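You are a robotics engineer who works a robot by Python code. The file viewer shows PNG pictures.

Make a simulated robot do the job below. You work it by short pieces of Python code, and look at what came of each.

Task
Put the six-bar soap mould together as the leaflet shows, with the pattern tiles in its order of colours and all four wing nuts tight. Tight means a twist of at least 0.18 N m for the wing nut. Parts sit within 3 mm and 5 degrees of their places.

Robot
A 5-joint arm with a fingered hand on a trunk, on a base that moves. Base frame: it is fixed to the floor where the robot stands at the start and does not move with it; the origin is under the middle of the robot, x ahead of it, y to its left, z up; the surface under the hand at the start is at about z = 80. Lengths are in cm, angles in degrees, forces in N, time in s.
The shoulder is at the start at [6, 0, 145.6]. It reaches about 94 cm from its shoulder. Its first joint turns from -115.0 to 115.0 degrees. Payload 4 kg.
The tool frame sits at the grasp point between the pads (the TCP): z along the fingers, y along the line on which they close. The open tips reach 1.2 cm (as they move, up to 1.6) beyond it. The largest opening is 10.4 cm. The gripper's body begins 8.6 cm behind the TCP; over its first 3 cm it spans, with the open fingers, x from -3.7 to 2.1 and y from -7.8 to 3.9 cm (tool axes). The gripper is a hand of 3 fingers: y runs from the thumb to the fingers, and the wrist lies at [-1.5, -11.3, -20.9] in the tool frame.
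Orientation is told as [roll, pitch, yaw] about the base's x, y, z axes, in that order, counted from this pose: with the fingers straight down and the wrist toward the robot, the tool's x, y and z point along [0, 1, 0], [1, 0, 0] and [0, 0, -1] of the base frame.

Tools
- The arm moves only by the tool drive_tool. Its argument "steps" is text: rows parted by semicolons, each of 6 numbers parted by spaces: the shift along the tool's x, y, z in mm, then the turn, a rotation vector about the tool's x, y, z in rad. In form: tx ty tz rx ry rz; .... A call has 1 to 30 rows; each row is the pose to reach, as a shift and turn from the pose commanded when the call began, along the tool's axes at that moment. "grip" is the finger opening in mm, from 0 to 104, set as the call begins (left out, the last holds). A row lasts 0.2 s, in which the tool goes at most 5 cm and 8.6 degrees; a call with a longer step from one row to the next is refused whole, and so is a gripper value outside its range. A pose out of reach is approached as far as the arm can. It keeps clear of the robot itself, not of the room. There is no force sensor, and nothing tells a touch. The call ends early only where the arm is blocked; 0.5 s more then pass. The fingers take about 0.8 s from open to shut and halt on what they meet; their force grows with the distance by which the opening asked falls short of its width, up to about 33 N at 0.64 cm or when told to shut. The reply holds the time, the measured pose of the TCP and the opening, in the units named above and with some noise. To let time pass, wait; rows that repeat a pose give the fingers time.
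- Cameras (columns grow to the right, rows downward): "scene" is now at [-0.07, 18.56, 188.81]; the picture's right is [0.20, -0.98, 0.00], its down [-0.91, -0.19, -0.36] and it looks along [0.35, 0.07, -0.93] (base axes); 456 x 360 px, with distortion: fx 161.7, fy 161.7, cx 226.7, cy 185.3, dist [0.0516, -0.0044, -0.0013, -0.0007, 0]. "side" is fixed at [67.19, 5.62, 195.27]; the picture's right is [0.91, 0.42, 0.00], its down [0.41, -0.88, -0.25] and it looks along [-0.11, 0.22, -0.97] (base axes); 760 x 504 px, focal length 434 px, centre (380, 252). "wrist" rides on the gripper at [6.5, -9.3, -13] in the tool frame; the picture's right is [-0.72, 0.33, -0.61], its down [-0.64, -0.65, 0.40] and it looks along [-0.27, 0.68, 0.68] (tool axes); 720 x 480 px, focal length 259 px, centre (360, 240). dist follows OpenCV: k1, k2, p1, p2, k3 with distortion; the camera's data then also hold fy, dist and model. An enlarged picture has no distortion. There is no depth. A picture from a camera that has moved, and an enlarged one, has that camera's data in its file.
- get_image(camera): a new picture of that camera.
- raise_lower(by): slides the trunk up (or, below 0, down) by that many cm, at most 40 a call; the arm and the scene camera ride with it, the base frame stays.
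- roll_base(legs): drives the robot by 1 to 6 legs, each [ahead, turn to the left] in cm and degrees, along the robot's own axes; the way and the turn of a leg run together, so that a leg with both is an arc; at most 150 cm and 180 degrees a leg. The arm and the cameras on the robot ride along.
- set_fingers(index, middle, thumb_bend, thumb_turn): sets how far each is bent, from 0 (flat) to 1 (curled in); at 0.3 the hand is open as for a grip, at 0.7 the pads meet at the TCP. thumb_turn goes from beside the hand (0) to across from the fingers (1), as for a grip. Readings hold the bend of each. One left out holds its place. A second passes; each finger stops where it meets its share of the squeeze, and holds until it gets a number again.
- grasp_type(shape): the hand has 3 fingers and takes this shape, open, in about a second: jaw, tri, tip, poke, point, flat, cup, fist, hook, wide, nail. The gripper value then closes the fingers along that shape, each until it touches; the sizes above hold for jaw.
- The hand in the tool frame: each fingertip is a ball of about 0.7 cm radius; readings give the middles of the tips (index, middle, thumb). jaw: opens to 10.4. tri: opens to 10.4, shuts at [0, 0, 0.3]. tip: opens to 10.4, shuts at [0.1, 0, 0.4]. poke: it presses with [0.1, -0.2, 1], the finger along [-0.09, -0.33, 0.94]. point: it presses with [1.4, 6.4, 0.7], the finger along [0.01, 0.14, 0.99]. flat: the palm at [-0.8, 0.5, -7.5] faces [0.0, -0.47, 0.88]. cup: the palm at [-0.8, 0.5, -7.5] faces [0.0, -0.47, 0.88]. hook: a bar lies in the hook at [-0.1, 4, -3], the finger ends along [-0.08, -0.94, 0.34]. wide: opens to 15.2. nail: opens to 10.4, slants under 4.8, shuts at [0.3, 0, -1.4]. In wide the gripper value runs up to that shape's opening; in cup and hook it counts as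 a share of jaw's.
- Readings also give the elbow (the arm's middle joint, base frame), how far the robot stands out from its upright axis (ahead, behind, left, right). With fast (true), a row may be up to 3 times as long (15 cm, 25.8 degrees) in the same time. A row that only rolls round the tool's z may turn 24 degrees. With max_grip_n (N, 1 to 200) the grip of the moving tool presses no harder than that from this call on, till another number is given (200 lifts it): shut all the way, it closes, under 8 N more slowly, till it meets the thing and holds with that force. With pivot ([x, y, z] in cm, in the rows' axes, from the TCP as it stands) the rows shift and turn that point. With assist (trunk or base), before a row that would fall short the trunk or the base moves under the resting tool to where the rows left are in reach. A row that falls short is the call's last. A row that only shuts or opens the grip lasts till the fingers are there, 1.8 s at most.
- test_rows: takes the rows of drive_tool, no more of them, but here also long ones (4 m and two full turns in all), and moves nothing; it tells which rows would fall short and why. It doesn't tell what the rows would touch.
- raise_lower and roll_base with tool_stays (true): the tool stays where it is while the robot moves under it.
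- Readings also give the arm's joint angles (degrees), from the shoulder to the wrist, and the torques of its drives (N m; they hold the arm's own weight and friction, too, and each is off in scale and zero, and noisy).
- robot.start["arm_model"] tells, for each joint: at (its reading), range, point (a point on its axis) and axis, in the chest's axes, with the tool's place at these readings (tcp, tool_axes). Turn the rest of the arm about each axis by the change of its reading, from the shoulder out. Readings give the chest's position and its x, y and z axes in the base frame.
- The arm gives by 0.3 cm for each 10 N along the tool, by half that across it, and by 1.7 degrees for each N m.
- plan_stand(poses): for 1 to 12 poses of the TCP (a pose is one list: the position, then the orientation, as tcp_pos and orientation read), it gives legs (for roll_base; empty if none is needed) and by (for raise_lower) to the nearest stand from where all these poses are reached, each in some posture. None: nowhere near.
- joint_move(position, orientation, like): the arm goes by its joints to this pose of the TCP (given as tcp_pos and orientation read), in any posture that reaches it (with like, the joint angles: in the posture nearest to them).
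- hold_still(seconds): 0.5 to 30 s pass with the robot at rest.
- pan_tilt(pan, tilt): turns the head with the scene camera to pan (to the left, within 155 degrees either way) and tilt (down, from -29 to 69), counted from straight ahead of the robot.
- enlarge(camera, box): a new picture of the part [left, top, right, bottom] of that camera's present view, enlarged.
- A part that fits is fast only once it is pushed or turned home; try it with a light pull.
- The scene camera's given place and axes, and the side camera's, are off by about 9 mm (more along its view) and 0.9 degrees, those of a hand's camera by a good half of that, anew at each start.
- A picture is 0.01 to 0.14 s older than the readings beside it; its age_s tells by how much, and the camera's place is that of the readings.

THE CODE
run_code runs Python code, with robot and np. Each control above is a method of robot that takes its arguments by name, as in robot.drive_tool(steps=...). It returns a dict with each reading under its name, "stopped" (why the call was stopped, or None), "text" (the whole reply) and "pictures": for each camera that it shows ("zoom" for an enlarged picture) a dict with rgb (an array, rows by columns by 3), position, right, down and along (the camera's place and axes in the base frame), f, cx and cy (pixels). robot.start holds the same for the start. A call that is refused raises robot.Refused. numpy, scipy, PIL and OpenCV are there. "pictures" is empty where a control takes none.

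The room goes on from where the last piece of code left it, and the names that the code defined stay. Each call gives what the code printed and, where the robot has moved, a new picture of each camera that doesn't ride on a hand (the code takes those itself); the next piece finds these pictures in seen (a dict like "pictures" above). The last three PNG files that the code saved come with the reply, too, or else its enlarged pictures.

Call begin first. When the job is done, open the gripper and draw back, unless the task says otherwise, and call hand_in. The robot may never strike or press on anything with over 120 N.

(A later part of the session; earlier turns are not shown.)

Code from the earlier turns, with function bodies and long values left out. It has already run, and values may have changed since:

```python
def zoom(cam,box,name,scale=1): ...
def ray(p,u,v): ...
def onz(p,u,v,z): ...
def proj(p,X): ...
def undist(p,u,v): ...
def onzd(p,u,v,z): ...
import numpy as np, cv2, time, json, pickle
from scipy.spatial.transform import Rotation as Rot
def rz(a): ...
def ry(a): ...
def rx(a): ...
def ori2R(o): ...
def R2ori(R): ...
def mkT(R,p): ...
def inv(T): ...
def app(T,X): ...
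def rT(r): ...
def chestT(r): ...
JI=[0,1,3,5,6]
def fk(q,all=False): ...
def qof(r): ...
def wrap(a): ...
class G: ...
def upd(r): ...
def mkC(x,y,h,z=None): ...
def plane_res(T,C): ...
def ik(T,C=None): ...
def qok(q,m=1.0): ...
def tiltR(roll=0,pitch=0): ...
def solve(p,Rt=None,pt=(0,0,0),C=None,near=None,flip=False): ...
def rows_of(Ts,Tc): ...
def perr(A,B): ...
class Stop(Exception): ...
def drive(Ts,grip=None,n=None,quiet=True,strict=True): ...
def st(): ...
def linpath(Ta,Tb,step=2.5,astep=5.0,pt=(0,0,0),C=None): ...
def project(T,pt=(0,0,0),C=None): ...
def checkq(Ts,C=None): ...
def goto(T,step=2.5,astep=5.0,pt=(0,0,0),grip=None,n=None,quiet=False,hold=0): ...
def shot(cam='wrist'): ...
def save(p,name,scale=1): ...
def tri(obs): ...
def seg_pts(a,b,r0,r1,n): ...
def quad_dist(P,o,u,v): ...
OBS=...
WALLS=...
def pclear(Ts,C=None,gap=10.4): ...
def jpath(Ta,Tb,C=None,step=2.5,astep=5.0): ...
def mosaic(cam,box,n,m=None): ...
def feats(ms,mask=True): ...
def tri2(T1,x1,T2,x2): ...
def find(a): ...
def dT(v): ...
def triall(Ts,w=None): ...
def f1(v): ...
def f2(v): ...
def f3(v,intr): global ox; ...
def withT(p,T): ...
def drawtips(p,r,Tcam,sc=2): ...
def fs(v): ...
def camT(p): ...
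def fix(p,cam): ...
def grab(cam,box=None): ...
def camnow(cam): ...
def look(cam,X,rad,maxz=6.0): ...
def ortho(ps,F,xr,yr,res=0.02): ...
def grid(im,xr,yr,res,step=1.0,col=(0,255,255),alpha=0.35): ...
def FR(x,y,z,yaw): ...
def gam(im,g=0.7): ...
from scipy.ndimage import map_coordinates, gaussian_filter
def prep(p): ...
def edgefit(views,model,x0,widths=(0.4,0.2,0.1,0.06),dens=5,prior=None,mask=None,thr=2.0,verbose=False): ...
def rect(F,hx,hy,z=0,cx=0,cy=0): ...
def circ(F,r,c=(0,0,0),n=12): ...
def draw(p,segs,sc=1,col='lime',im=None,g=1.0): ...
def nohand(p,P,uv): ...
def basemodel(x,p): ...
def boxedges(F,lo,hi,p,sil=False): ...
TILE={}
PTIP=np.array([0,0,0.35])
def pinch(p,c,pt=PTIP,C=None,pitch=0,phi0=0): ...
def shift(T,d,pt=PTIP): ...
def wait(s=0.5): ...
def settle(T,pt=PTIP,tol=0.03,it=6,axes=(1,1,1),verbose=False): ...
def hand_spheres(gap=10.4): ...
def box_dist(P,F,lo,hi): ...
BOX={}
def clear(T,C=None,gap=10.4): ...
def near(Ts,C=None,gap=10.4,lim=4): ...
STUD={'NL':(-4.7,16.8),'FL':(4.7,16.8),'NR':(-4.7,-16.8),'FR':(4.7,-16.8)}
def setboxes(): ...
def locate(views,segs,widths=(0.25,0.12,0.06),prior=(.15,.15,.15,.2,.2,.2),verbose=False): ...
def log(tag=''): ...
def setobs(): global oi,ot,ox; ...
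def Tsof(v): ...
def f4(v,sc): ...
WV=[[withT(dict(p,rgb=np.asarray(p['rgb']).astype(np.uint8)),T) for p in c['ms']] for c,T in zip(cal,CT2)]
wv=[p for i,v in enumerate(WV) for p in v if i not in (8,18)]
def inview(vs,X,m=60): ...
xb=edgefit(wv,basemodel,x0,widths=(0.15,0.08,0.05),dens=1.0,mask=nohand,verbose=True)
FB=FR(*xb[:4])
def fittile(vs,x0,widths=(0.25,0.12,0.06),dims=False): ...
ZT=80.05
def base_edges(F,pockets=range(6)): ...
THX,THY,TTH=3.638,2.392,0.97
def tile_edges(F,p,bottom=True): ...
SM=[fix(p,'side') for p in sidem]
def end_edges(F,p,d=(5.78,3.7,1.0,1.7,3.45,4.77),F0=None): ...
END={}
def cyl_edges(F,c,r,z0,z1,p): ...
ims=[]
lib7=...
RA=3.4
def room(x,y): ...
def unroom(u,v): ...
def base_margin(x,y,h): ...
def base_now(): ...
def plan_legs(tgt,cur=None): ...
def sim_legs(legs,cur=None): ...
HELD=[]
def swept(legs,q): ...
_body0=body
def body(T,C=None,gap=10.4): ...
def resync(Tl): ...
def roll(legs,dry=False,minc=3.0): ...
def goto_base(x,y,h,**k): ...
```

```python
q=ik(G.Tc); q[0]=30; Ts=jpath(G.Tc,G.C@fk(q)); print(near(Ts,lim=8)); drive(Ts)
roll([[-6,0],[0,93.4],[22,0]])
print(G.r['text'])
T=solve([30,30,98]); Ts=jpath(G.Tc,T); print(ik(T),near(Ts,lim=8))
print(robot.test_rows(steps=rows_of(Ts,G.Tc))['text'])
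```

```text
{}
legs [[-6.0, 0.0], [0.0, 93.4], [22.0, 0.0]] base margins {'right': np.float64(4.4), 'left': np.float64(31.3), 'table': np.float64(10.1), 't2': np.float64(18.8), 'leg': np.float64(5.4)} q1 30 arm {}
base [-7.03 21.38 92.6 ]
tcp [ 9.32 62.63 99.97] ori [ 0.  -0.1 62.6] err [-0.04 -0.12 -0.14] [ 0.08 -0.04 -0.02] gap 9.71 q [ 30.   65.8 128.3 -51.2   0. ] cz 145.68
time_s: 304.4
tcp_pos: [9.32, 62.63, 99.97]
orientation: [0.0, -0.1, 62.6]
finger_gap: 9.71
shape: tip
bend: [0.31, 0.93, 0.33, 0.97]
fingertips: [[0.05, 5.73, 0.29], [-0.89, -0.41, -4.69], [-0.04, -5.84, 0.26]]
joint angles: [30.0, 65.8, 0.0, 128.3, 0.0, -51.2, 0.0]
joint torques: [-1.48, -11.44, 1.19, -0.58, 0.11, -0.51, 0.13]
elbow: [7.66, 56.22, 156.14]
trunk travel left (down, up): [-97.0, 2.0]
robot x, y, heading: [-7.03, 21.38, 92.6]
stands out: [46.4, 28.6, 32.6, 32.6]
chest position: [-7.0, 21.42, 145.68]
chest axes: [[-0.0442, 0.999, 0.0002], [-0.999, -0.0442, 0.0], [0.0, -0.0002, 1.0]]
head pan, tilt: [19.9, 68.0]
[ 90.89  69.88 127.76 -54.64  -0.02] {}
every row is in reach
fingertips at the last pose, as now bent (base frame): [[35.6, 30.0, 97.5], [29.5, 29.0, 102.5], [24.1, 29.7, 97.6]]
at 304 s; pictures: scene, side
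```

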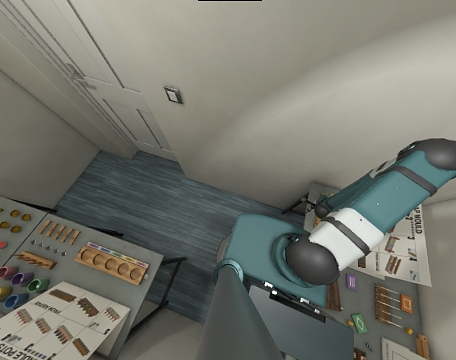

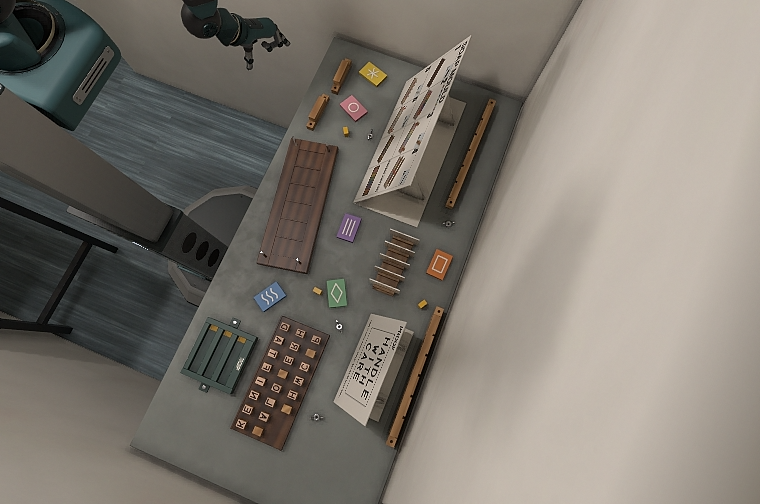

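```python
drive(Ts); wait(); st()
def world_edges(p,tiles=None):
    S=rect(FB,6.811,18.786)
    for k in (tiles if tiles is not None else TILE): S+=tile_edges(FR(TILE[k][0],TILE[k][1],TILE[k][2],TILE[k][3]),p)
    return S
ps=look('side',[49.7,16.6,81],6)
x=edgefit([ps],lambda x,p: tile_edges(FR(x[0],x[1],ZT+1,x[2]),p),[49.6,16.4,122],widths=(0.6,0.3,0.15,0.08),dens=3,verbose=True); print(x)
TILE['green']=np.array([x[0],x[1],ZT+1,x[2]])
vs=[grab('wrist',b) for b in ([0,0,360,240],[0,240,360,480],[180,120,540,360],[240,240,600,480])]
p=grab('wrist'); segs=world_edges(p)
Tv=locate(vs,segs,widths=(0.4,0.2,0.1,0.06),prior=(1,1,1,1,1,1),verbose=True); print('vis-read',*perr(G.T,Tv))
draw(p,base_edges(FB)+segs,2).save('a.png')
```

```text
tcp [29.85 29.75 98.04] ori [-0.2  0.2  1.5] err [-0.15 -0.25  0.04] [-0.21  0.19 -0.16] gap 9.71 q [ 91.3  69.7 127.9 -54.5  -0.4] cz 145.68
n 86 med 0.0086 inl 0.88
[ 49.87  16.98 122.03]
n 459 med 0.0133 inl 0.91
vis-read [0.08 0.03 0.03] [-0.07 -0.09 -0.01]
at 310 s; pictures: scene, side, a.png
```

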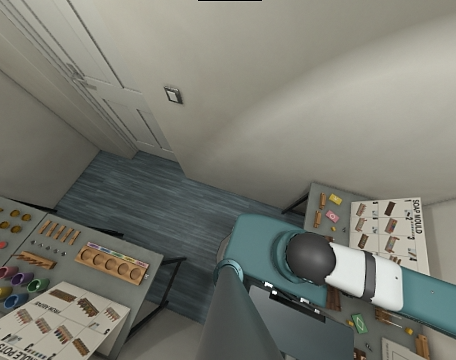

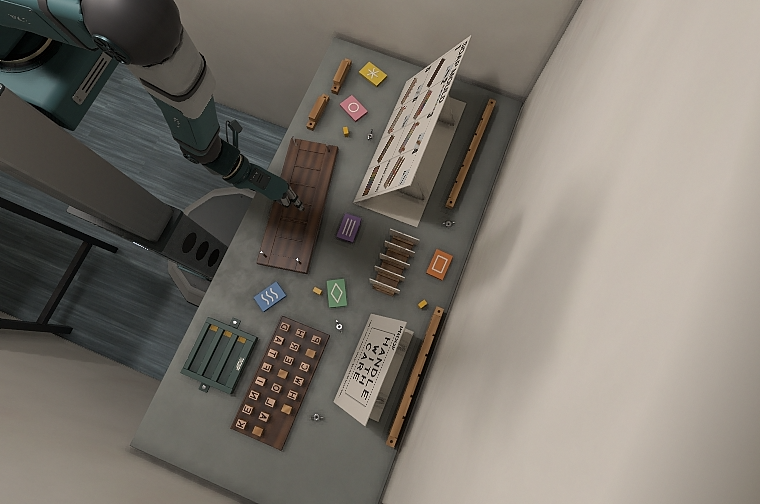

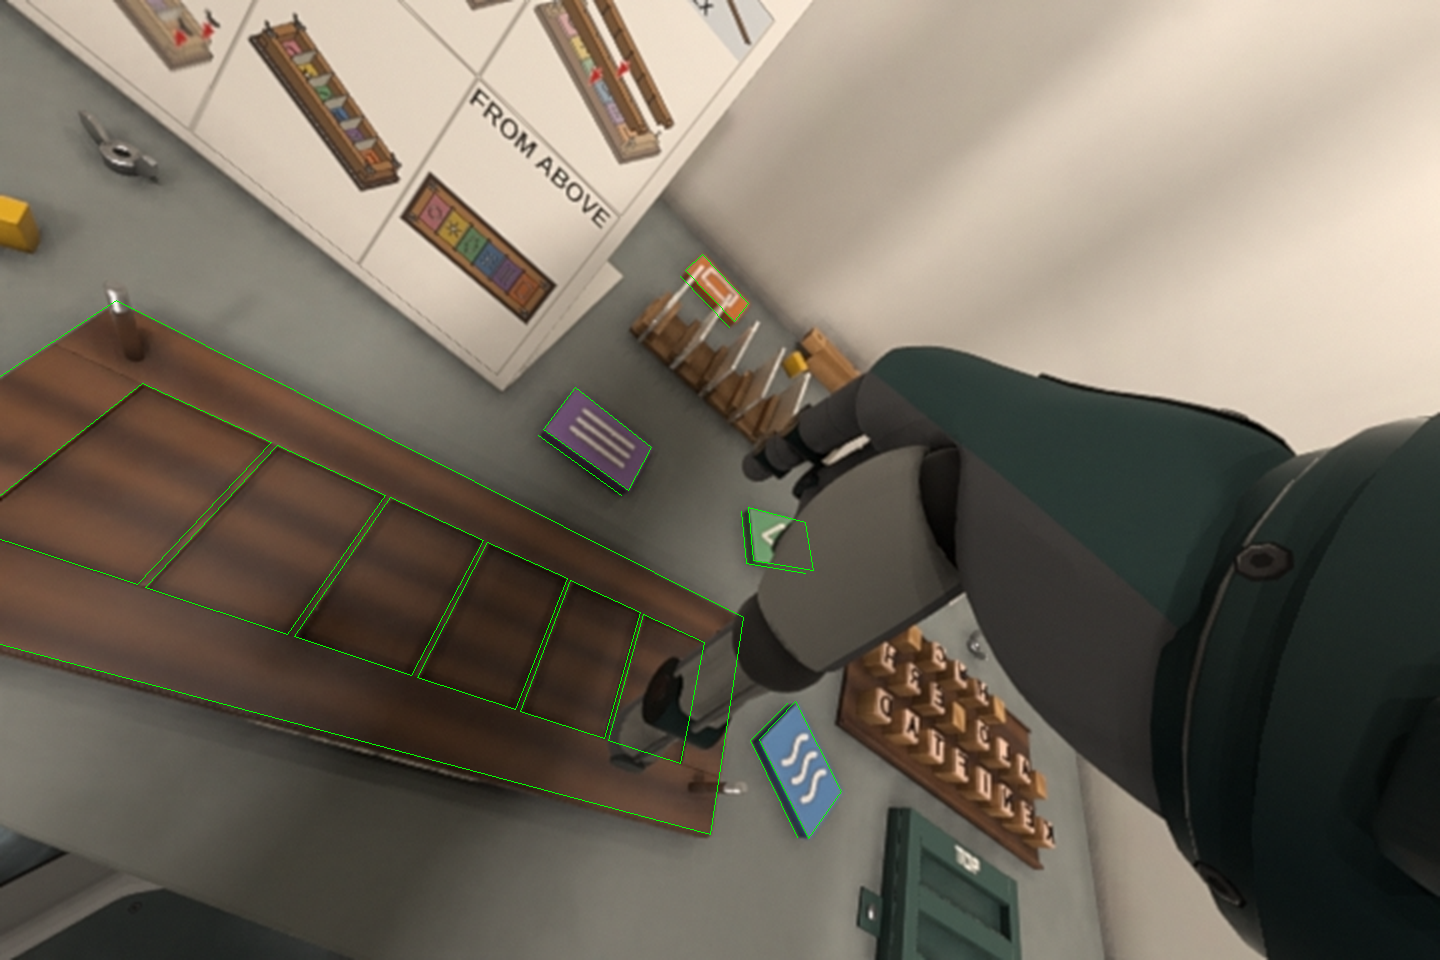

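```python
lib8=r'''
def sync(g=0.6,pt=PTIP):
    dp=app(G.T,pt)-app(G.Tc,pt); dr=Rot.from_matrix(G.T[:3,:3]@G.Tc[:3,:3].T).as_rotvec()
    R=Rot.from_rotvec(dr*g).as_matrix()@G.Tc[:3,:3]; p=app(G.Tc,pt)+dp*g
    G.Tc=mkT(R,p-R@np.asarray(pt,float))
def tq(): return np.array(G.r['joint torques'])[JI]
def log(tag='',pt=PTIP):
    dr=perr(G.Tc,G.T)[1]; print(tag,'pt',app(G.T,pt),'err',app(G.T,pt)-app(G.Tc,pt),dr,'gap',G.r['finger_gap'],'tq',tq(),'tips',np.array(G.r['fingertips']).ravel())
def travel(T,grip=None,minc=2.0,gap=10.4,joint=True):
    Ts=jpath(project(G.Tc),T,step=3.0,astep=6) if joint else linpath(G.Tc,T)
    checkq(Ts); nr=near(Ts[::2]+[T],gap=gap,lim=minc)
    if nr: raise Stop('travel too tight %s'%nr)
    drive(Ts+[T],grip=grip)
def down(f,hs,gain=0.5,rows=3,verbose=False):
    """step through heights hs of pose function f, syncing in free air"""
    for h in hs:
        T=f(h); Ts=linpath(G.Tc,T,step=1.5,pt=PTIP); checkq(Ts); drive(Ts+[T]*(rows-1))
        if verbose: log(h)
        if gain: sync(gain)
def close(n,grip=0):
    drive([G.Tc],grip=grip,n=n); wait(0.5)
'''
exec(lib8)
g=TILE['purple']; c=g[3]-90
f=lambda h: pinch([g[0],g[1],ZT+h],c)
print(near([f(0.85)],gap=6.4),G.phi)
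sync(0.8); travel(f(10),grip=64); sync()
down(f,[6,3,2,1.4,1.05],verbose=True)
down(f,[0.88],gain=0,verbose=True)
save(look('wrist',app(G.T,PTIP),6),'a.png',1.5)
close(4); log('closed')
save(look('wrist',app(G.T,PTIP),6),'b.png',1.5)
```

```text
{'base': 3.4, 'rack': 3.9, 'table': 0.1} -0.10956550827519855
6 pt [44.64 34.9  85.93] err [-0.07  0.26 -0.12] [ 0.21 -0.08 -0.01] gap 6.57 tq [ -1.94 -13.7   -2.52  -0.47   0.15] tips [ 0.05  3.92  0.35 -0.89 -0.41 -4.69 -0.01 -4.04  0.28]
3 pt [44.78 34.77 83.02] err [ 0.07  0.13 -0.03] [ 0.12 -0.09 -0.01] gap 6.57 tq [ -1.57 -15.1   -2.44  -0.51   0.09] tips [ 0.05  3.92  0.35 -0.89 -0.41 -4.69 -0.01 -4.04  0.28]
2 pt [44.44 34.73 81.98] err [-0.27  0.09 -0.07] [ 0.12 -0.09 -0.01] gap 6.57 tq [ -0.96 -14.58  -2.35  -0.55   0.06] tips [ 0.05  3.92  0.35 -0.89 -0.41 -4.69 -0.01 -4.04  0.28]
1.4 pt [44.71 34.6  81.51] err [ 0.   -0.04  0.06] [ 0.02 -0.1  -0.01] gap 6.57 tq [ -1.16 -14.6   -2.33  -0.4    0.05] tips [ 0.05  3.92  0.35 -0.89 -0.41 -4.69 -0.01 -4.04  0.28]
1.05 pt [44.84 34.59 80.98] err [ 0.13 -0.05 -0.12] [ 0.02 -0.1  -0.01] gap 6.57 tq [ -2.28 -15.1   -3.04  -0.45   0.11] tips [ 0.05  3.92  0.35 -0.89 -0.41 -4.69 -0.01 -4.04  0.28]
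0.88 pt [44.9  34.48 80.94] err [ 0.19 -0.16  0.01] [ 0.02 -0.1  -0.01] gap 6.57 tq [ -1.37 -14.23  -2.44  -0.47   0.1 ] tips [ 0.05  3.92  0.35 -0.89 -0.41 -4.69 -0.01 -4.04  0.28]
closed pt [44.9  34.48 80.95] err [ 0.19 -0.16  0.02] [ 0.02 -0.1  -0.01] gap 4.18 tq [ -1.28 -14.29  -2.06  -0.38   0.09] tips [ 0.06  2.68  0.36 -0.93 -0.28 -5.46 -0.03 -3.17  0.28]
at 320 s; pictures: scene, side, a.png, b.png
```

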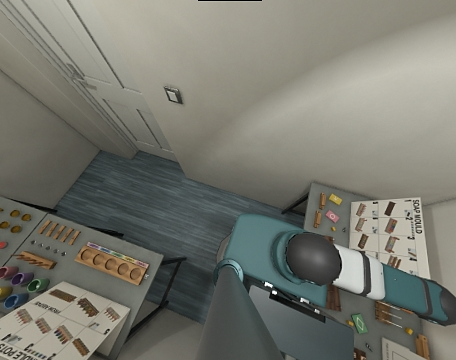

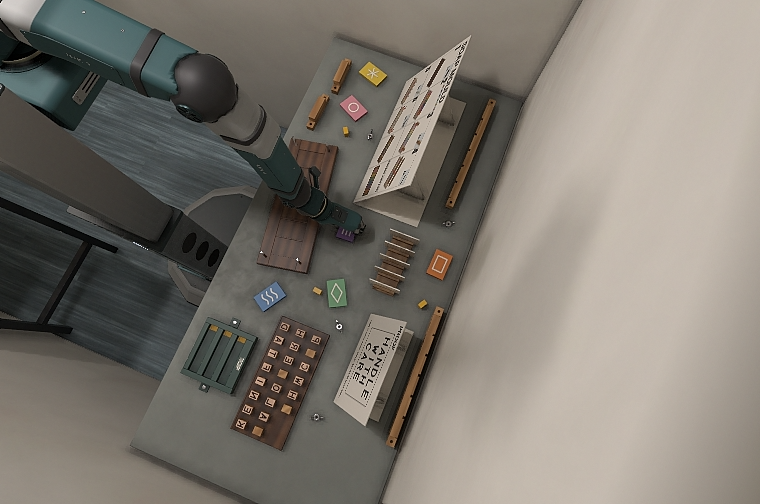

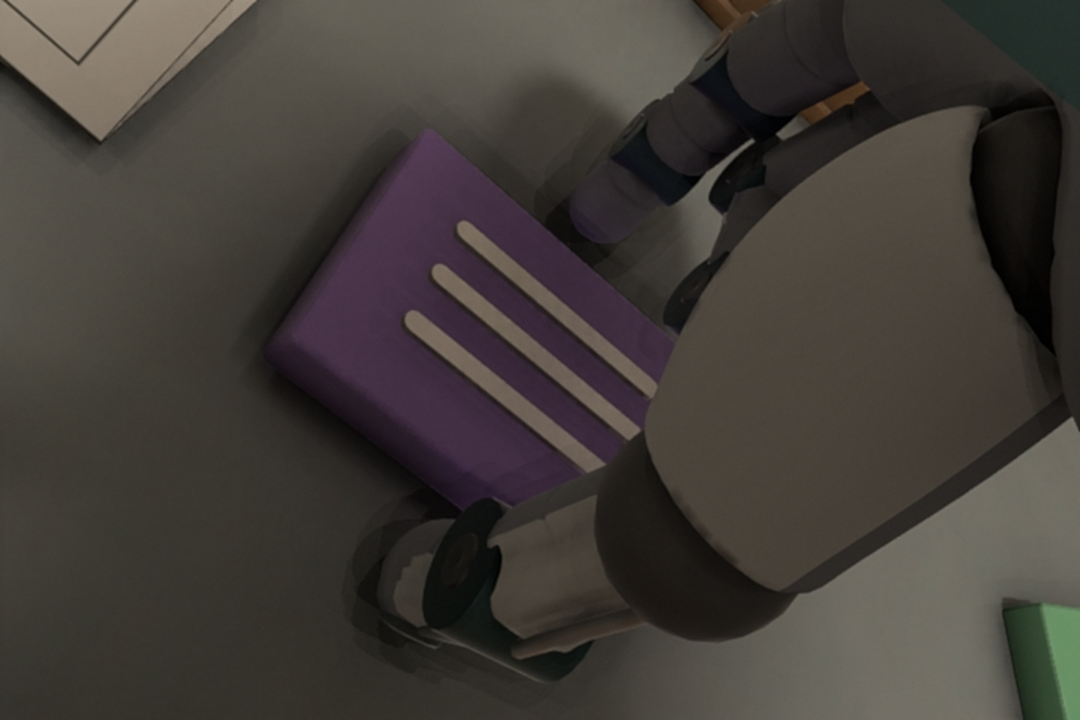

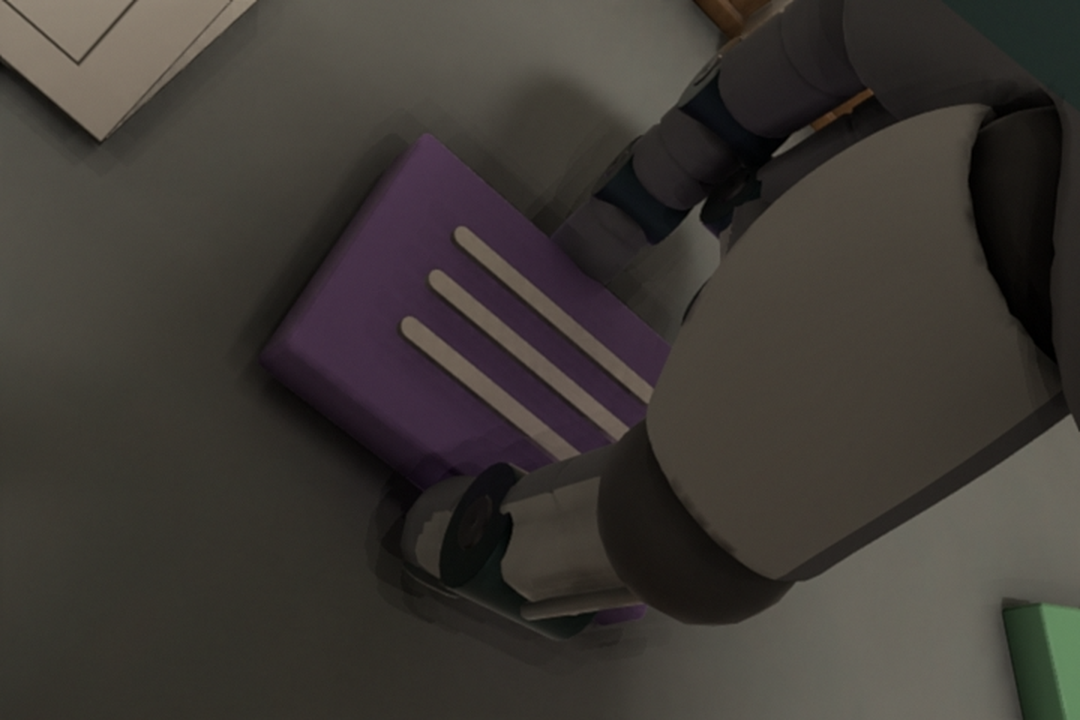

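```python
def fit6(vs,edges,F0,widths=(0.3,0.15,0.08,0.05),prior=(1,1,1,10,10,10),mask=None,verbose=True,dens=4):
    x=edgefit(vs,lambda x,p: edges(F0@dT(x),p,F0),np.zeros(6),widths=widths,dens=dens,prior=prior,mask=mask,verbose=verbose)
    return F0@dT(x)
def tile_e(F,p,F0=None):
    c=app(inv(F if F0 is None else F0),p['position']); S=rect(F,THX,THY); B=rect(F,THX,THY,-TTH)
    for i,v in enumerate([c[1]<-4.5,c[0]>6,c[1]>4.5,c[0]<-6]):
        if v: S.append(B[i])
    return S
def handmask(gap):
    P,R=hand_spheres(gap); 
    def m(p,X,uv):
        Pw=app(G.T,P); d=X-p['position']; L=np.linalg.norm(d,axis=1); d=d/L[:,None]
        v=Pw-p['position']; t=d@v.T; dist=np.sqrt(np.maximum((v*v).sum(1)[None]-t*t,0))
        keep=np.linalg.norm(v,axis=1)>R+0.5
        if p.get('cam')=='wrist': keep&=(P[:,2]>-9.5)
        return ~(((dist<R[None]*1.05+0.05)&(t<L[:,None]+0.3)&(t>0))[:,keep]).any(1)
    return m
def pose_str(F): 
    e=Rot.from_matrix(F[:3,:3]).as_euler('xyz',degrees=True); return 'pos %s rpy %s'%(np.round(F[:3,3],2),np.round(e,1))
Fp=FR(*g[:4]); p=look('wrist',Fp[:3,3],6)
Fp=fit6([p],tile_e,Fp,mask=handmask(4.5),prior=(1,1,.1,3,3,10)); print(pose_str(Fp))
H=inv(G.T)@Fp
down(f,[1.3,2,3],gain=0,verbose=True)
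p=look('wrist',app(G.T,PTIP),6)
F=fit6([p],tile_e,G.T@H,mask=handmask(4.5)); print(pose_str(F)); print('in hand',pose_str(H),'->',pose_str(inv(G.T)@F))
draw(p,tile_e(F,p),1.5,g=0.7).save('a.png')
```

```text
n 74 med 0.0096 inl 0.86
pos [44.53 34.74 81.03] rpy [-1.1  2.8 93.7]
1.3 pt [44.88 34.53 81.28] err [ 0.17 -0.11 -0.07] [ 0.02 -0.1  -0.01] gap 4.15 tq [ -1.13 -13.81  -2.49  -0.43   0.12] tips [ 0.06  2.68  0.36 -0.93 -0.28 -5.46 -0.03 -3.17  0.28]
2 pt [44.89 34.44 82.07] err [ 0.18 -0.2   0.02] [ 0.03 -0.2  -0.01] gap 4.15 tq [ -1.41 -14.04  -2.74  -0.43   0.04] tips [ 0.06  2.68  0.36 -0.93 -0.28 -5.46 -0.03 -3.17  0.28]
3 pt [44.96 34.62 83.16] err [ 0.25 -0.03  0.11] [-0.11  0.19 -0.11] gap 4.15 tq [ -2.11 -14.69  -2.02  -0.45   0.06] tips [ 0.06  2.68  0.36 -0.93 -0.28 -5.46 -0.03 -3.17  0.28]
n 64 med 0.0022 inl 0.95
pos [44.65 34.92 83.07] rpy [-0.8 -0.1 96. ]
in hand pos [ 0.3  -0.34  0.27] rpy [179.   -2.7   2.7] -> pos [ 0.34 -0.27  0.44] rpy [179.    0.4   0.3]
at 322 s; pictures: scene, side, a.png
```

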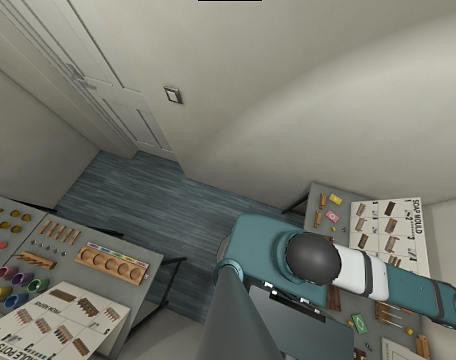

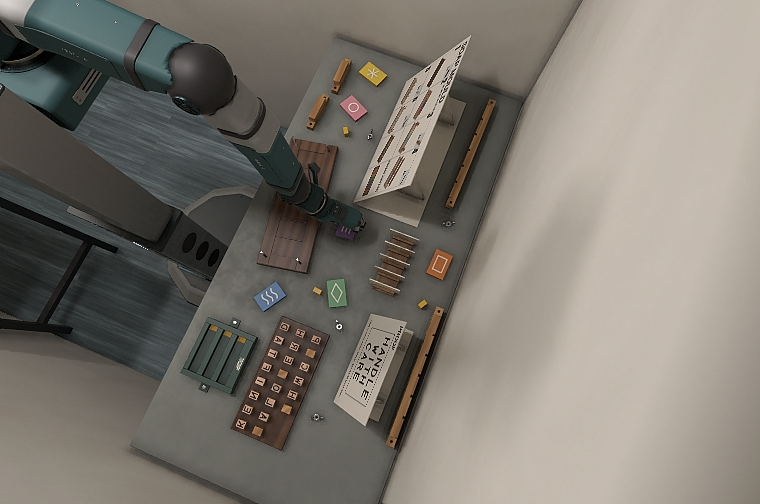

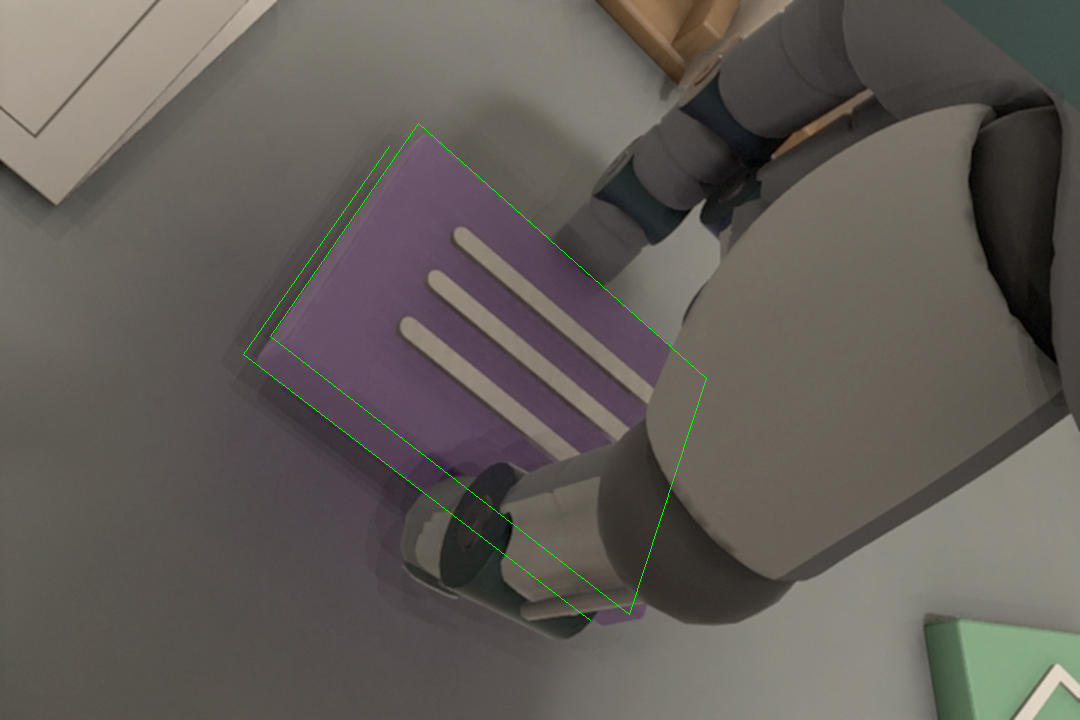

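```python
def chroma(p):
    q=dict(p); a=gaussian_filter(p['rgb'].astype(np.float32),(1.0,1.0,0))+6
    q['g']=a/a.sum(-1,keepdims=True)*900; return q
def sil_e(lo,hi):
    def e(F,p,F0=None):
        F0=F if F0 is None else F0
        S=boxedges(F0,lo,hi,p,sil=True); D=F@inv(F0)
        return [(app(D,a),app(D,b)) for a,b in S]
    return e
tile_s=sil_e([-THX+.015,-THY+.015,-TTH+.015],[THX-.015,THY-.015,-.015])
def seetile(F0,gap=None,prior=(1,1,.1,3,3,10),name=None,widths=(0.4,0.2,0.1,0.05),cams=('wrist','side')):
    vs=[look(cm,F0[:3,3],5.5) for cm in cams]
    gap=G.r['finger_gap'] if gap is None else gap
    F=fit6([chroma(p) for p in vs],tile_s,F0,mask=handmask(gap),prior=prior,widths=widths)
    if name: save(np.hstack([np.array(draw(p,tile_s(F,p),1,g=0.7))[:480] for p in vs]),name)
    return F
F=seetile(G.T@H,name='a.png'); print(pose_str(F)); H=inv(G.T)@F; print('in hand',pose_str(H))
P0=np.array([46.5,30.0]); 
f=lambda h,cc=c: pinch([*P0,ZT+h],cc)
goto(f(3),pt=PTIP,step=1.5); print(G.phi)
down(f,[1.4,1.0,0.88],gain=0,verbose=True)
for cc in (0,-7,-14):
    Ts=[pinch([*P0,ZT+0.88],a) for a in np.linspace(c,cc,6)[1:]]; checkq(Ts); print(near(Ts[-1:],gap=4.5,lim=2)); drive(Ts); c=cc; log('phi %.1f'%G.phi)
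    F=seetile(FR(*app(G.T,H[:3,3])[:2],ZT+1,c+90),name='b.png',prior=(1,1,.3,10,10,10)); print(pose_str(F))
```

```text
n 74 med 0.0037 inl 0.95
pos [44.59 34.8  83.24] rpy [ 0.5  0.5 95.6]
in hand pos [ 0.22 -0.35  0.27] rpy [-179.7   -0.3    0.7]
tcp [46.64 30.09 83.48] ori [-3.7  0.1  6.4] err [0.14 0.07 0.08] [-0.04  0.1  -0.01] gap 4.25 q [ 91.   95.   76.3 -28.3  -6.1] cz 145.68
-3.668709066457395
1.4 pt [46.61 30.12 81.55] err [0.11 0.12 0.1 ] [-0.03 -0.   -0.01] gap 4.29 tq [ -1.72 -15.05  -3.    -0.54   0.17] tips [ 0.06  2.68  0.36 -0.88 -0.3  -5.43 -0.16 -3.16  0.27]
1.0 pt [46.59 29.95 81.15] err [ 0.09 -0.05  0.1 ] [-0.04  0.1  -0.01] gap 4.29 tq [ -1.69 -14.99  -2.93  -0.52   0.06] tips [ 0.06  2.68  0.36 -0.88 -0.3  -5.43 -0.02 -3.18  0.37]
0.88 pt [46.69 30.17 81.23] err [0.19 0.17 0.3 ] [-0.03 -0.   -0.01] gap 4.2 tq [ -1.35 -14.88  -2.95  -0.49   0.13] tips [ 0.06  2.68  0.36 -0.88 -0.3  -5.43  0.01 -3.2   0.34]
{'table': 0.1}
phi 0.8 pt [46.62 29.88 80.89] err [ 0.12 -0.12 -0.04] [-0.28  0.2   0.2 ] gap 4.24 tq [ -1.22 -14.18  -2.41  -0.43   0.13] tips [ 0.06  2.68  0.36 -0.88 -0.3  -5.43  0.03 -3.24  0.29]
n 85 med 0.0085 inl 0.91
pos [46.32 30.11 80.77] rpy [-3.9 -0.6 91.1]
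{'table': 0.1}
phi 5.7 pt [46.58 29.86 80.93] err [ 0.08 -0.14  0.  ] [-0.09  0.11  0.1 ] gap 4.28 tq [ -1.25 -13.9   -3.07  -0.42   0.09] tips [ 0.06  2.68  0.36 -0.88 -0.3  -5.43  0.03 -3.24  0.29]
n 90 med 0.0086 inl 0.86
pos [46.33 30.17 80.93] rpy [-2.9 -0.8 83.6]
{'table': -0.0}
phi 10.8 pt [46.66 29.95 80.97] err [ 0.16 -0.05  0.04] [-0.48  0.22  0.5 ] gap 4.31 tq [ -1.38 -15.05  -2.19  -0.56   0.02] tips [ 0.06  2.68  0.36 -0.88 -0.3  -5.43  0.03 -3.24  0.29]
n 93 med 0.0072 inl 0.88
pos [46.43 30.19 81.07] rpy [-2.9 -2.  76.6]
at 330 s; pictures: scene, side, a.png, b.png
```

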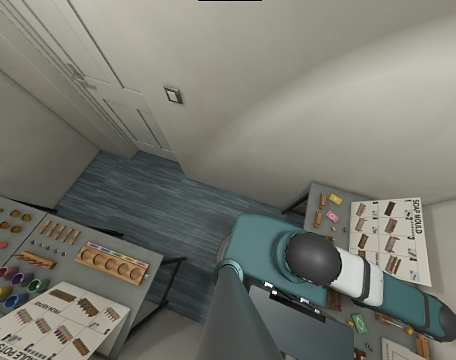

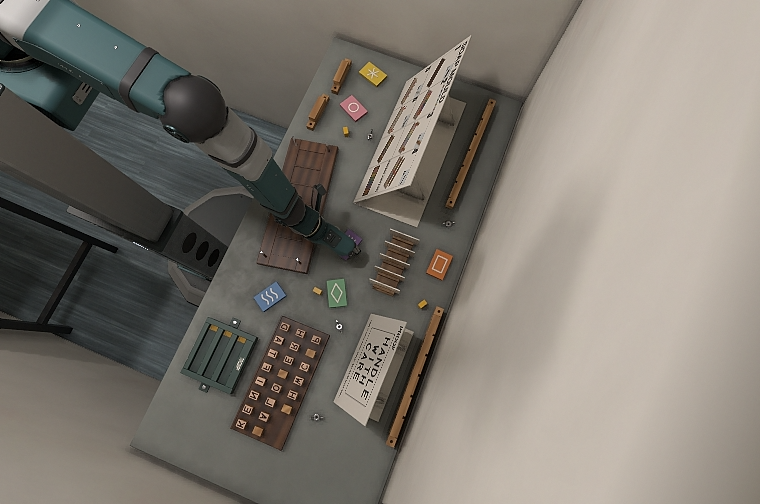

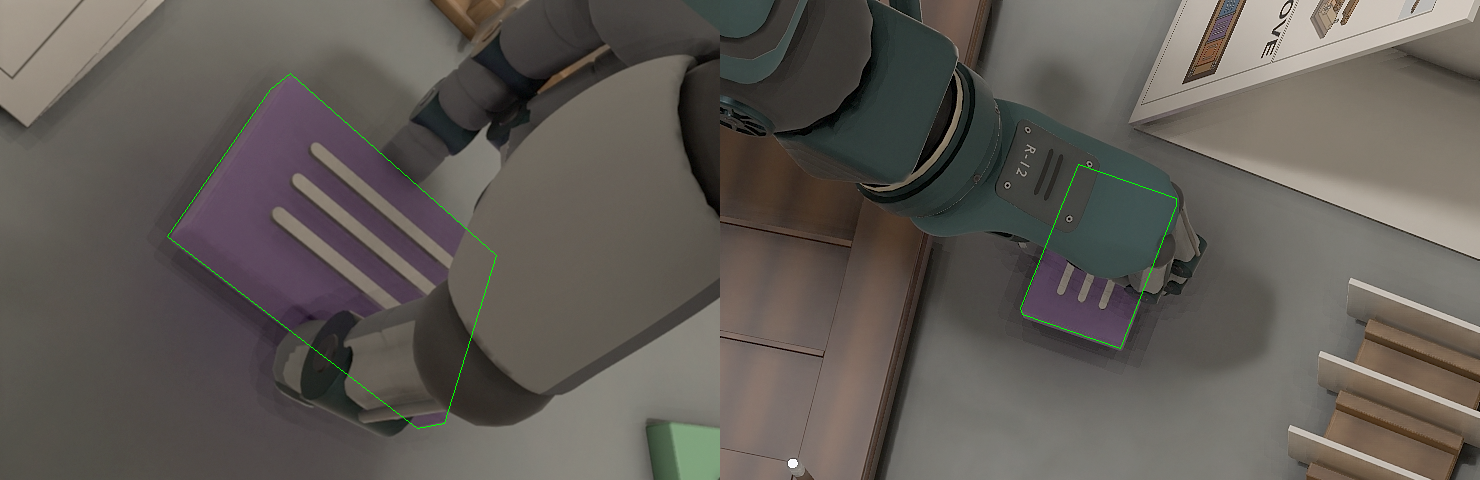

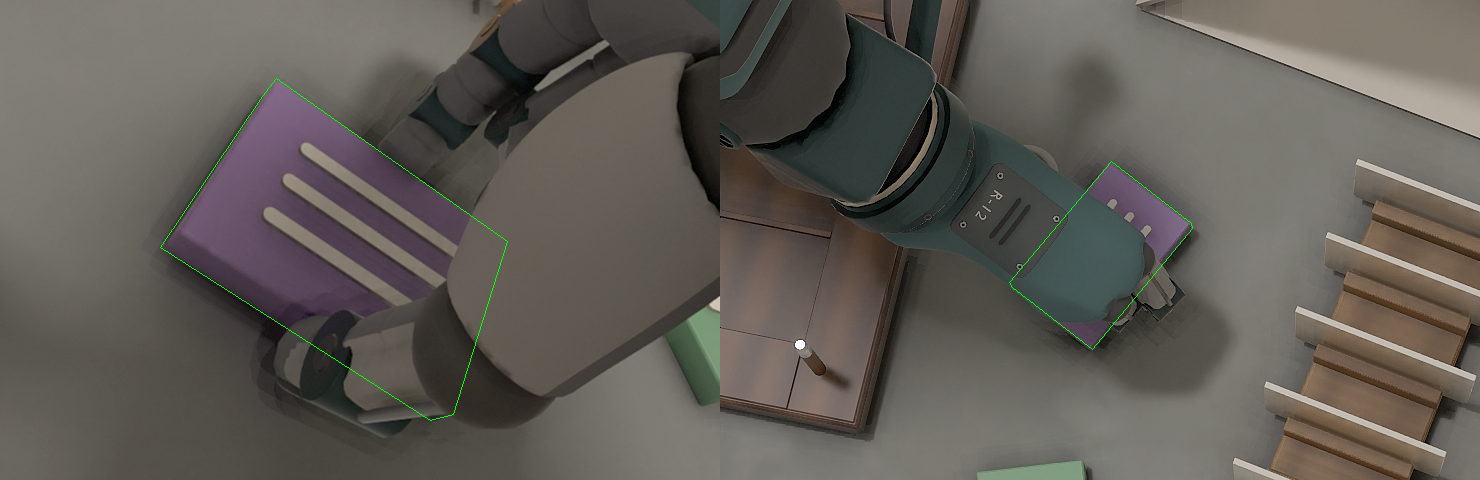

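```python
def pivot(P,c0,c1,h=0.9,step=2.0,gap=4.5,minc=0.8):
    n=int(abs(c1-c0)/step)+1
    Ts=[pinch([*P[:2],ZT+h],a,phi0=G.phi) for a in np.linspace(c0,c1,n+1)[1:]]; checkq(Ts)
    nr=near(Ts[::3]+Ts[-1:],gap=gap,lim=2.5); tb=nr.pop('table',None)
    if nr and min(nr.values())<minc: raise Stop('pivot too tight %s'%nr)
    drive(Ts+Ts[-1:]); log('phi %.1f %s'%(G.phi,nr))
for cc in (-26,-35,-42):
    pivot(P0,c,cc); c=cc
    F=seetile(FR(*app(G.T,H[:3,3])[:2],ZT+1,c+90),name='b.png',prior=(1,1,.1,10,5,10)); print(pose_str(F))
```

```text
phi 20.8 {} pt [46.69 29.88 81.05] err [ 0.19 -0.12  0.1 ] [-0.41  0.09  0.1 ] gap 4.3 tq [ -1.43 -13.67  -2.07  -0.54   0.12] tips [ 0.06  2.68  0.36 -0.88 -0.3  -5.43  0.03 -3.24  0.29]
n 84 med 0.0049 inl 0.95
pos [46.43 30.22 81.04] rpy [-2.7 -1.  64.7]
phi 30.3 {} pt [46.65 29.99 80.98] err [ 0.15 -0.01  0.03] [-0.18  0.24  0.2 ] gap 4.33 tq [ -1.6  -12.64  -2.01  -0.53   0.09] tips [ 0.06  2.68  0.36 -0.88 -0.3  -5.43  0.03 -3.24  0.29]
n 93 med 0.005 inl 0.89
pos [46.46 30.36 81.02] rpy [-1.3 -0.5 56.3]
phi 40.2 {} pt [46.52 29.94 81.  ] err [ 0.02 -0.06  0.05] [-0.26  0.1  -0.  ] gap 4.33 tq [ -1.54 -12.92  -2.2   -0.6    0.  ] tips [ 0.06  2.68  0.36 -0.88 -0.3  -5.43  0.03 -3.24  0.29]
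n 90 med 0.0042 inl 0.78
pos [46.45 30.36 80.94] rpy [-1.7 -0.5 49.2]
at 334 s; pictures: scene, side, b.png
```

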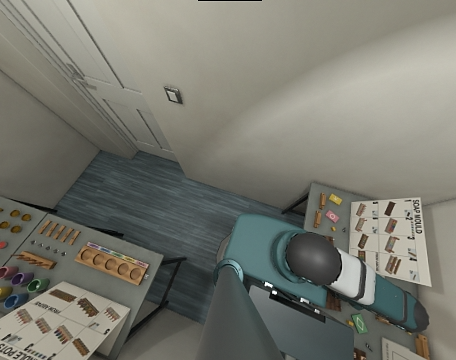

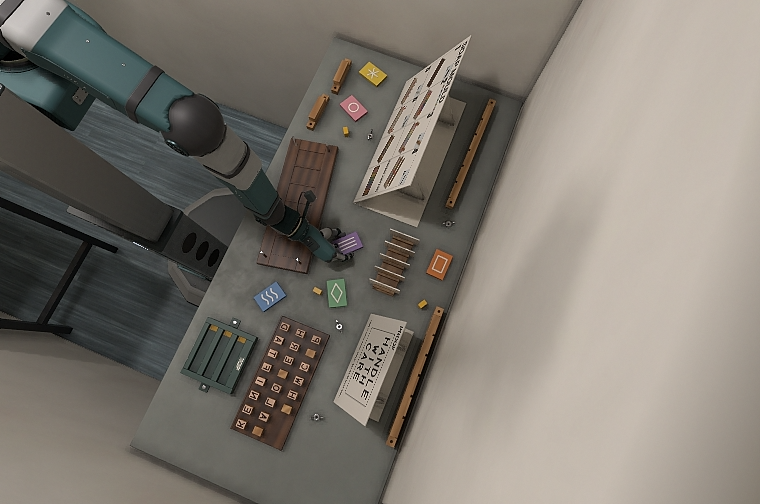

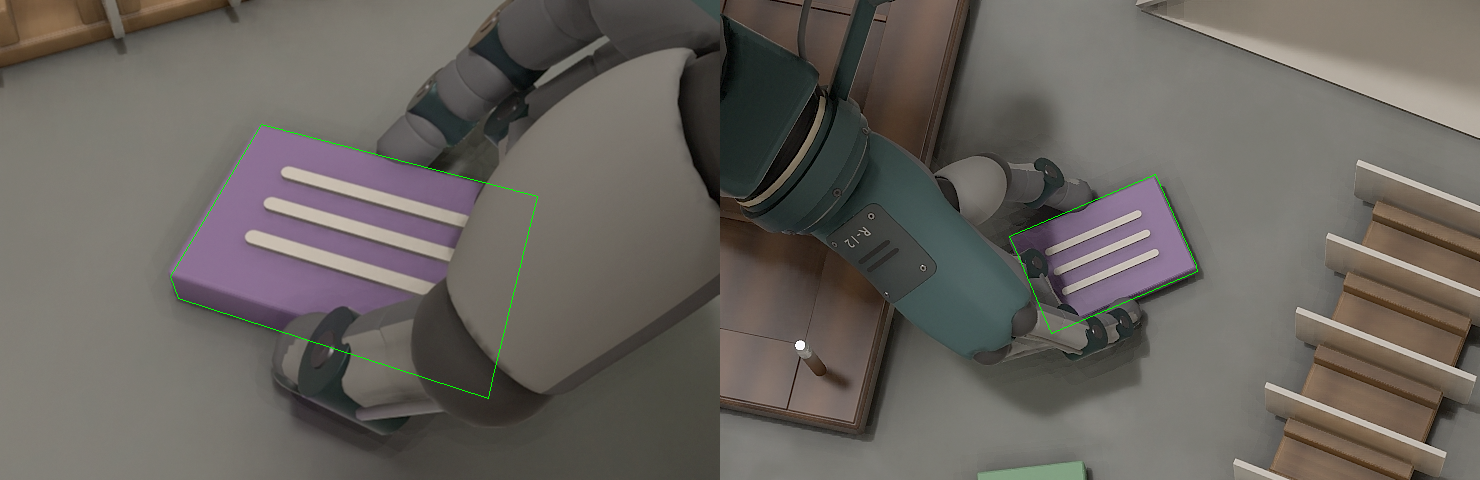

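```python
def release(grip,n=None):
    drive([G.Tc],grip=grip,n=n); wait(0.5)
def up(dz,step=1.0,pt=PTIP):
    T=G.Tc.copy(); T[2,3]+=dz; T=project(T,pt); Ts=linpath(G.Tc,T,step=step,pt=pt); checkq(Ts); drive(Ts)
def tile_flat(k,guess,cams=('side',),name=None,z=None,widths=(0.6,0.3,0.15,0.06)):
    z=ZT+TTH if z is None else z
    F=seetile(FR(guess[0],guess[1],z,guess[2]),prior=(1,1,.001,.01,.01,10),name=name,widths=widths,cams=cams)
    TILE[k]=np.array([*F[:3,3],np.degrees(np.arctan2(F[1,0],F[0,0]))]); print(k,TILE[k]); return TILE[k]
release(64); up(3,0.8); up(9,2)
travel(solve([32,32,100]))
tile_flat('purple',[46.45,30.36,49.2],cams=('side','wrist'),name='a.png')
roll([[-20,0]])
g=TILE['purple']; f=lambda h: pinch([g[0],g[1],ZT+h],g[3]); print(near([f(0.88)],gap=8.8),G.phi)
def pocket(i): return app(FB,[0,(2.5-i)*5.296,0])
YB=xb[3]
for i in range(6):
    T=pinch(pocket(i)+[0,0,0.8],YB); print(i,G.phi,near([T],gap=8.6,lim=2.5))
```

```text
n 162 med 0.0129 inl 0.74
purple [46.4  30.25 81.02 49.05]
legs [[-20, 0]] base margins {'right': np.float64(6.2), 'left': np.float64(31.9), 'table': np.float64(10.0), 't2': np.float64(18.7), 'leg': np.float64(10.1)} q1 88 arm {}
base [-6.35  1.11 92.4 ]
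tcp [ 33.19  11.93 100.08] ori [0.  0.  4.2] err [0.4  0.05 0.1 ] [ 0.02  0.02 -0.16] gap 6.56 q [ 88.   65.3 127.  -49.3   0.2] cz 145.65
{'base': 3.5, 'rack': 3.8, 'table': -0.1} -20.549867815065284
0 29.67161598173109 {'base': -0.5, 'studFL': 2.0, 'table': 1.5}
1 23.996555425779064 {'base': -0.4, 'table': 1.6}
2 18.57784565354137 {'base': -0.3, 'table': 1.7}
3 13.340216158183424 {'base': -0.2, 'table': 1.8}
4 8.226281709458318 {'base': -0.1, 'table': 1.9}
5 3.189114049807773 {'base': 0.0, 'studNR': 1.8, 'studFR': 1.0, 'table': 2.0}
at 343 s; pictures: scene, side, a.png
```

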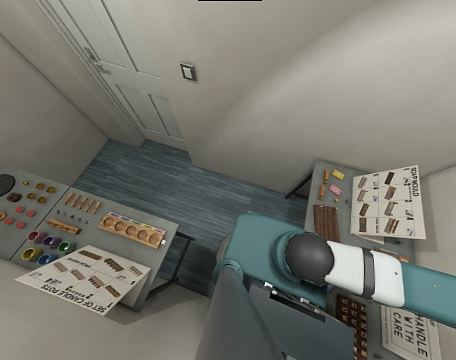

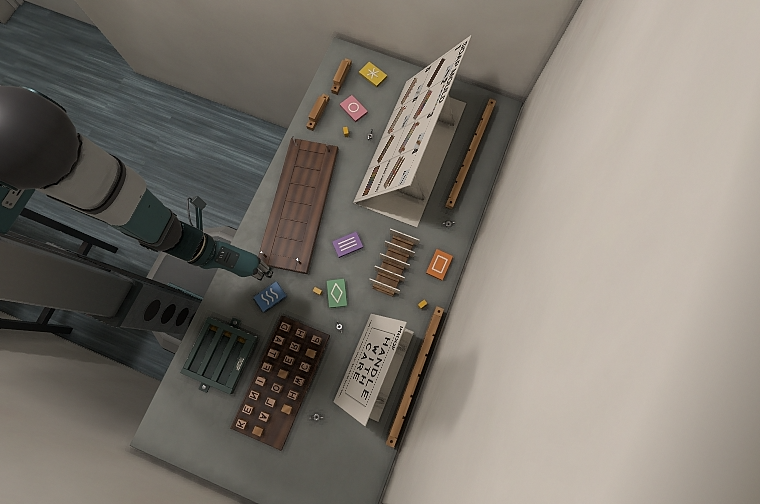

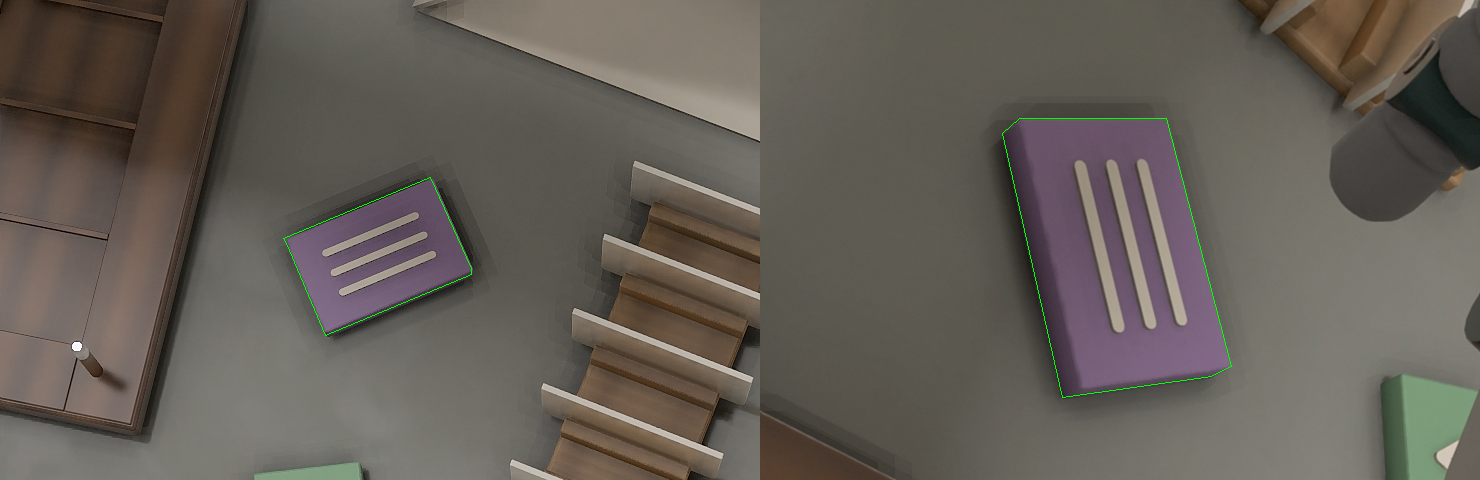

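```python
lib9=r'''
G.ns=0
_sync=sync
def sync(g=None,pt=PTIP):
    if g is None: g=max(1/(G.ns+1.0),0.25)
    G.ns+=1; _sync(g,pt)
def resync(Tl):
    G.Tc=project(G.C@Tl); G.ns=0; sync()
def down(f,hs,gain=True,rows=3,verbose=False):
    for h in hs:
        T=f(h); Ts=linpath(G.Tc,T,step=1.5,pt=PTIP); checkq(Ts); drive(Ts+[T]*(rows-1))
        if verbose: log(h)
        if gain: sync()
def yaw_of(F): return float(np.degrees(np.arctan2(F[1,0],F[0,0])))
def pick_tile(k,c,n=4,hi=8,h=0.88):
    g=TILE[k]; long_=abs(np.cos(np.radians(c-g[3])))>0.7; w=7.3 if long_ else 4.8
    d=np.radians(c-g[3]+(0 if long_ else 90)); op=min(w/abs(np.cos(d))+1.7,10.4)
    f=lambda hh: pinch([g[0],g[1],g[2]-TTH+hh],c)
    nr=near([f(h),f(2),f(4)],gap=op,lim=2); print('phi',round(G.phi,1),nr); nr.pop('table',None)
    if nr and min(nr.values())<0.3: raise Stop('pick too tight')
    travel(f(hi),grip=op*10,gap=op,minc=1.5); sync()
    down(f,[5,3,2,1.4]); down(f,[1.05,h],gain=False); log('at tile')
    close(n); log('closed')
    if abs(G.r['finger_gap']-w+0.5)>0.7: raise Stop('odd gap')
    G.H=inv(G.T)@FR(*g[:4]); G.c=c; G.P=g[:2].copy(); G.hz=g[2]-TTH+h
def phi_to_c(P,phi,z=None):
    T=solve([P[0],P[1],ZT+0.9 if z is None else z],tiltR(phi,0),PTIP); return float(np.degrees(np.arctan2(T[1,1],T[0,1])))
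'''
exec(lib9)
G.ns=0; sync()
pick_tile('purple',TILE['purple'][3])
pinch(pocket(4)+[0,0,0.8],YB); phi4=G.phi
c1=phi_to_c(G.P,phi4); print(phi4,c1)
pivot(G.P,G.c,c1,gap=7)
F=seetile(FR(*G.P,ZT+TTH,c1),name='a.png',prior=(1,1,.1,5,5,10)); print(pose_str(F)); G.H=inv(G.T)@F
up(2,0.5); log()
F=seetile(G.T@G.H,name='b.png',prior=(1,1,.15,10,10,10)); print(pose_str(F)); G.H=inv(G.T)@F; print(pose_str(G.H))
```

```text
phi -20.6 {'table': -0.1}
at tile pt [46.46 30.25 80.8 ] err [ 0.06  0.   -0.13] [-0.13  0.01 -0.05] gap 9.1 tq [ -1.49 -14.59  -2.41  -0.5    0.09] tips [-0.06  5.24  0.4  -0.93 -0.34 -4.73  0.02 -5.26  0.29]
closed pt [46.46 30.24 80.81] err [ 0.06 -0.01 -0.12] [-0.13  0.01 -0.05] gap 6.67 tq [ -1.14 -14.62  -3.06  -0.48   0.03] tips [ 0.02  4.25  0.37 -0.82 -0.46 -5.39 -0.02 -4.27  0.3 ]
8.252047010436407 10.292143553620237
phi 8.3 {'rack': 2.2} pt [46.24 30.18 80.86] err [-0.16 -0.07 -0.09] [ 0.06 -0.09 -0.09] gap 7.04 tq [ -1.19 -14.34  -3.52  -0.43   0.07] tips [-0.01  4.14  0.42 -0.93 -0.37 -5.51 -0.02 -4.27  0.3 ]
n 64 med 0.0045 inl 0.97
pos [46.4  30.11 80.88] rpy [ 0.1 -1.6 10.5]
 pt [46.47 30.17 82.88] err [ 0.07 -0.08 -0.07] [ 0.06 -0.09 -0.1 ] gap 7.04 tq [ -1.38 -15.11  -3.17  -0.39   0.12] tips [-0.01  4.14  0.42 -0.93 -0.37 -5.51  0.19 -4.18  0.39]
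n 69 med 0.0047 inl 0.99
pos [46.36 29.98 82.88] rpy [ 8.7 -1.6  9.8]
pos [-0.16 -0.14  0.33] rpy [-179.6    1.6   90.1]
at 359 s; pictures: scene, side, a.png, b.png
```

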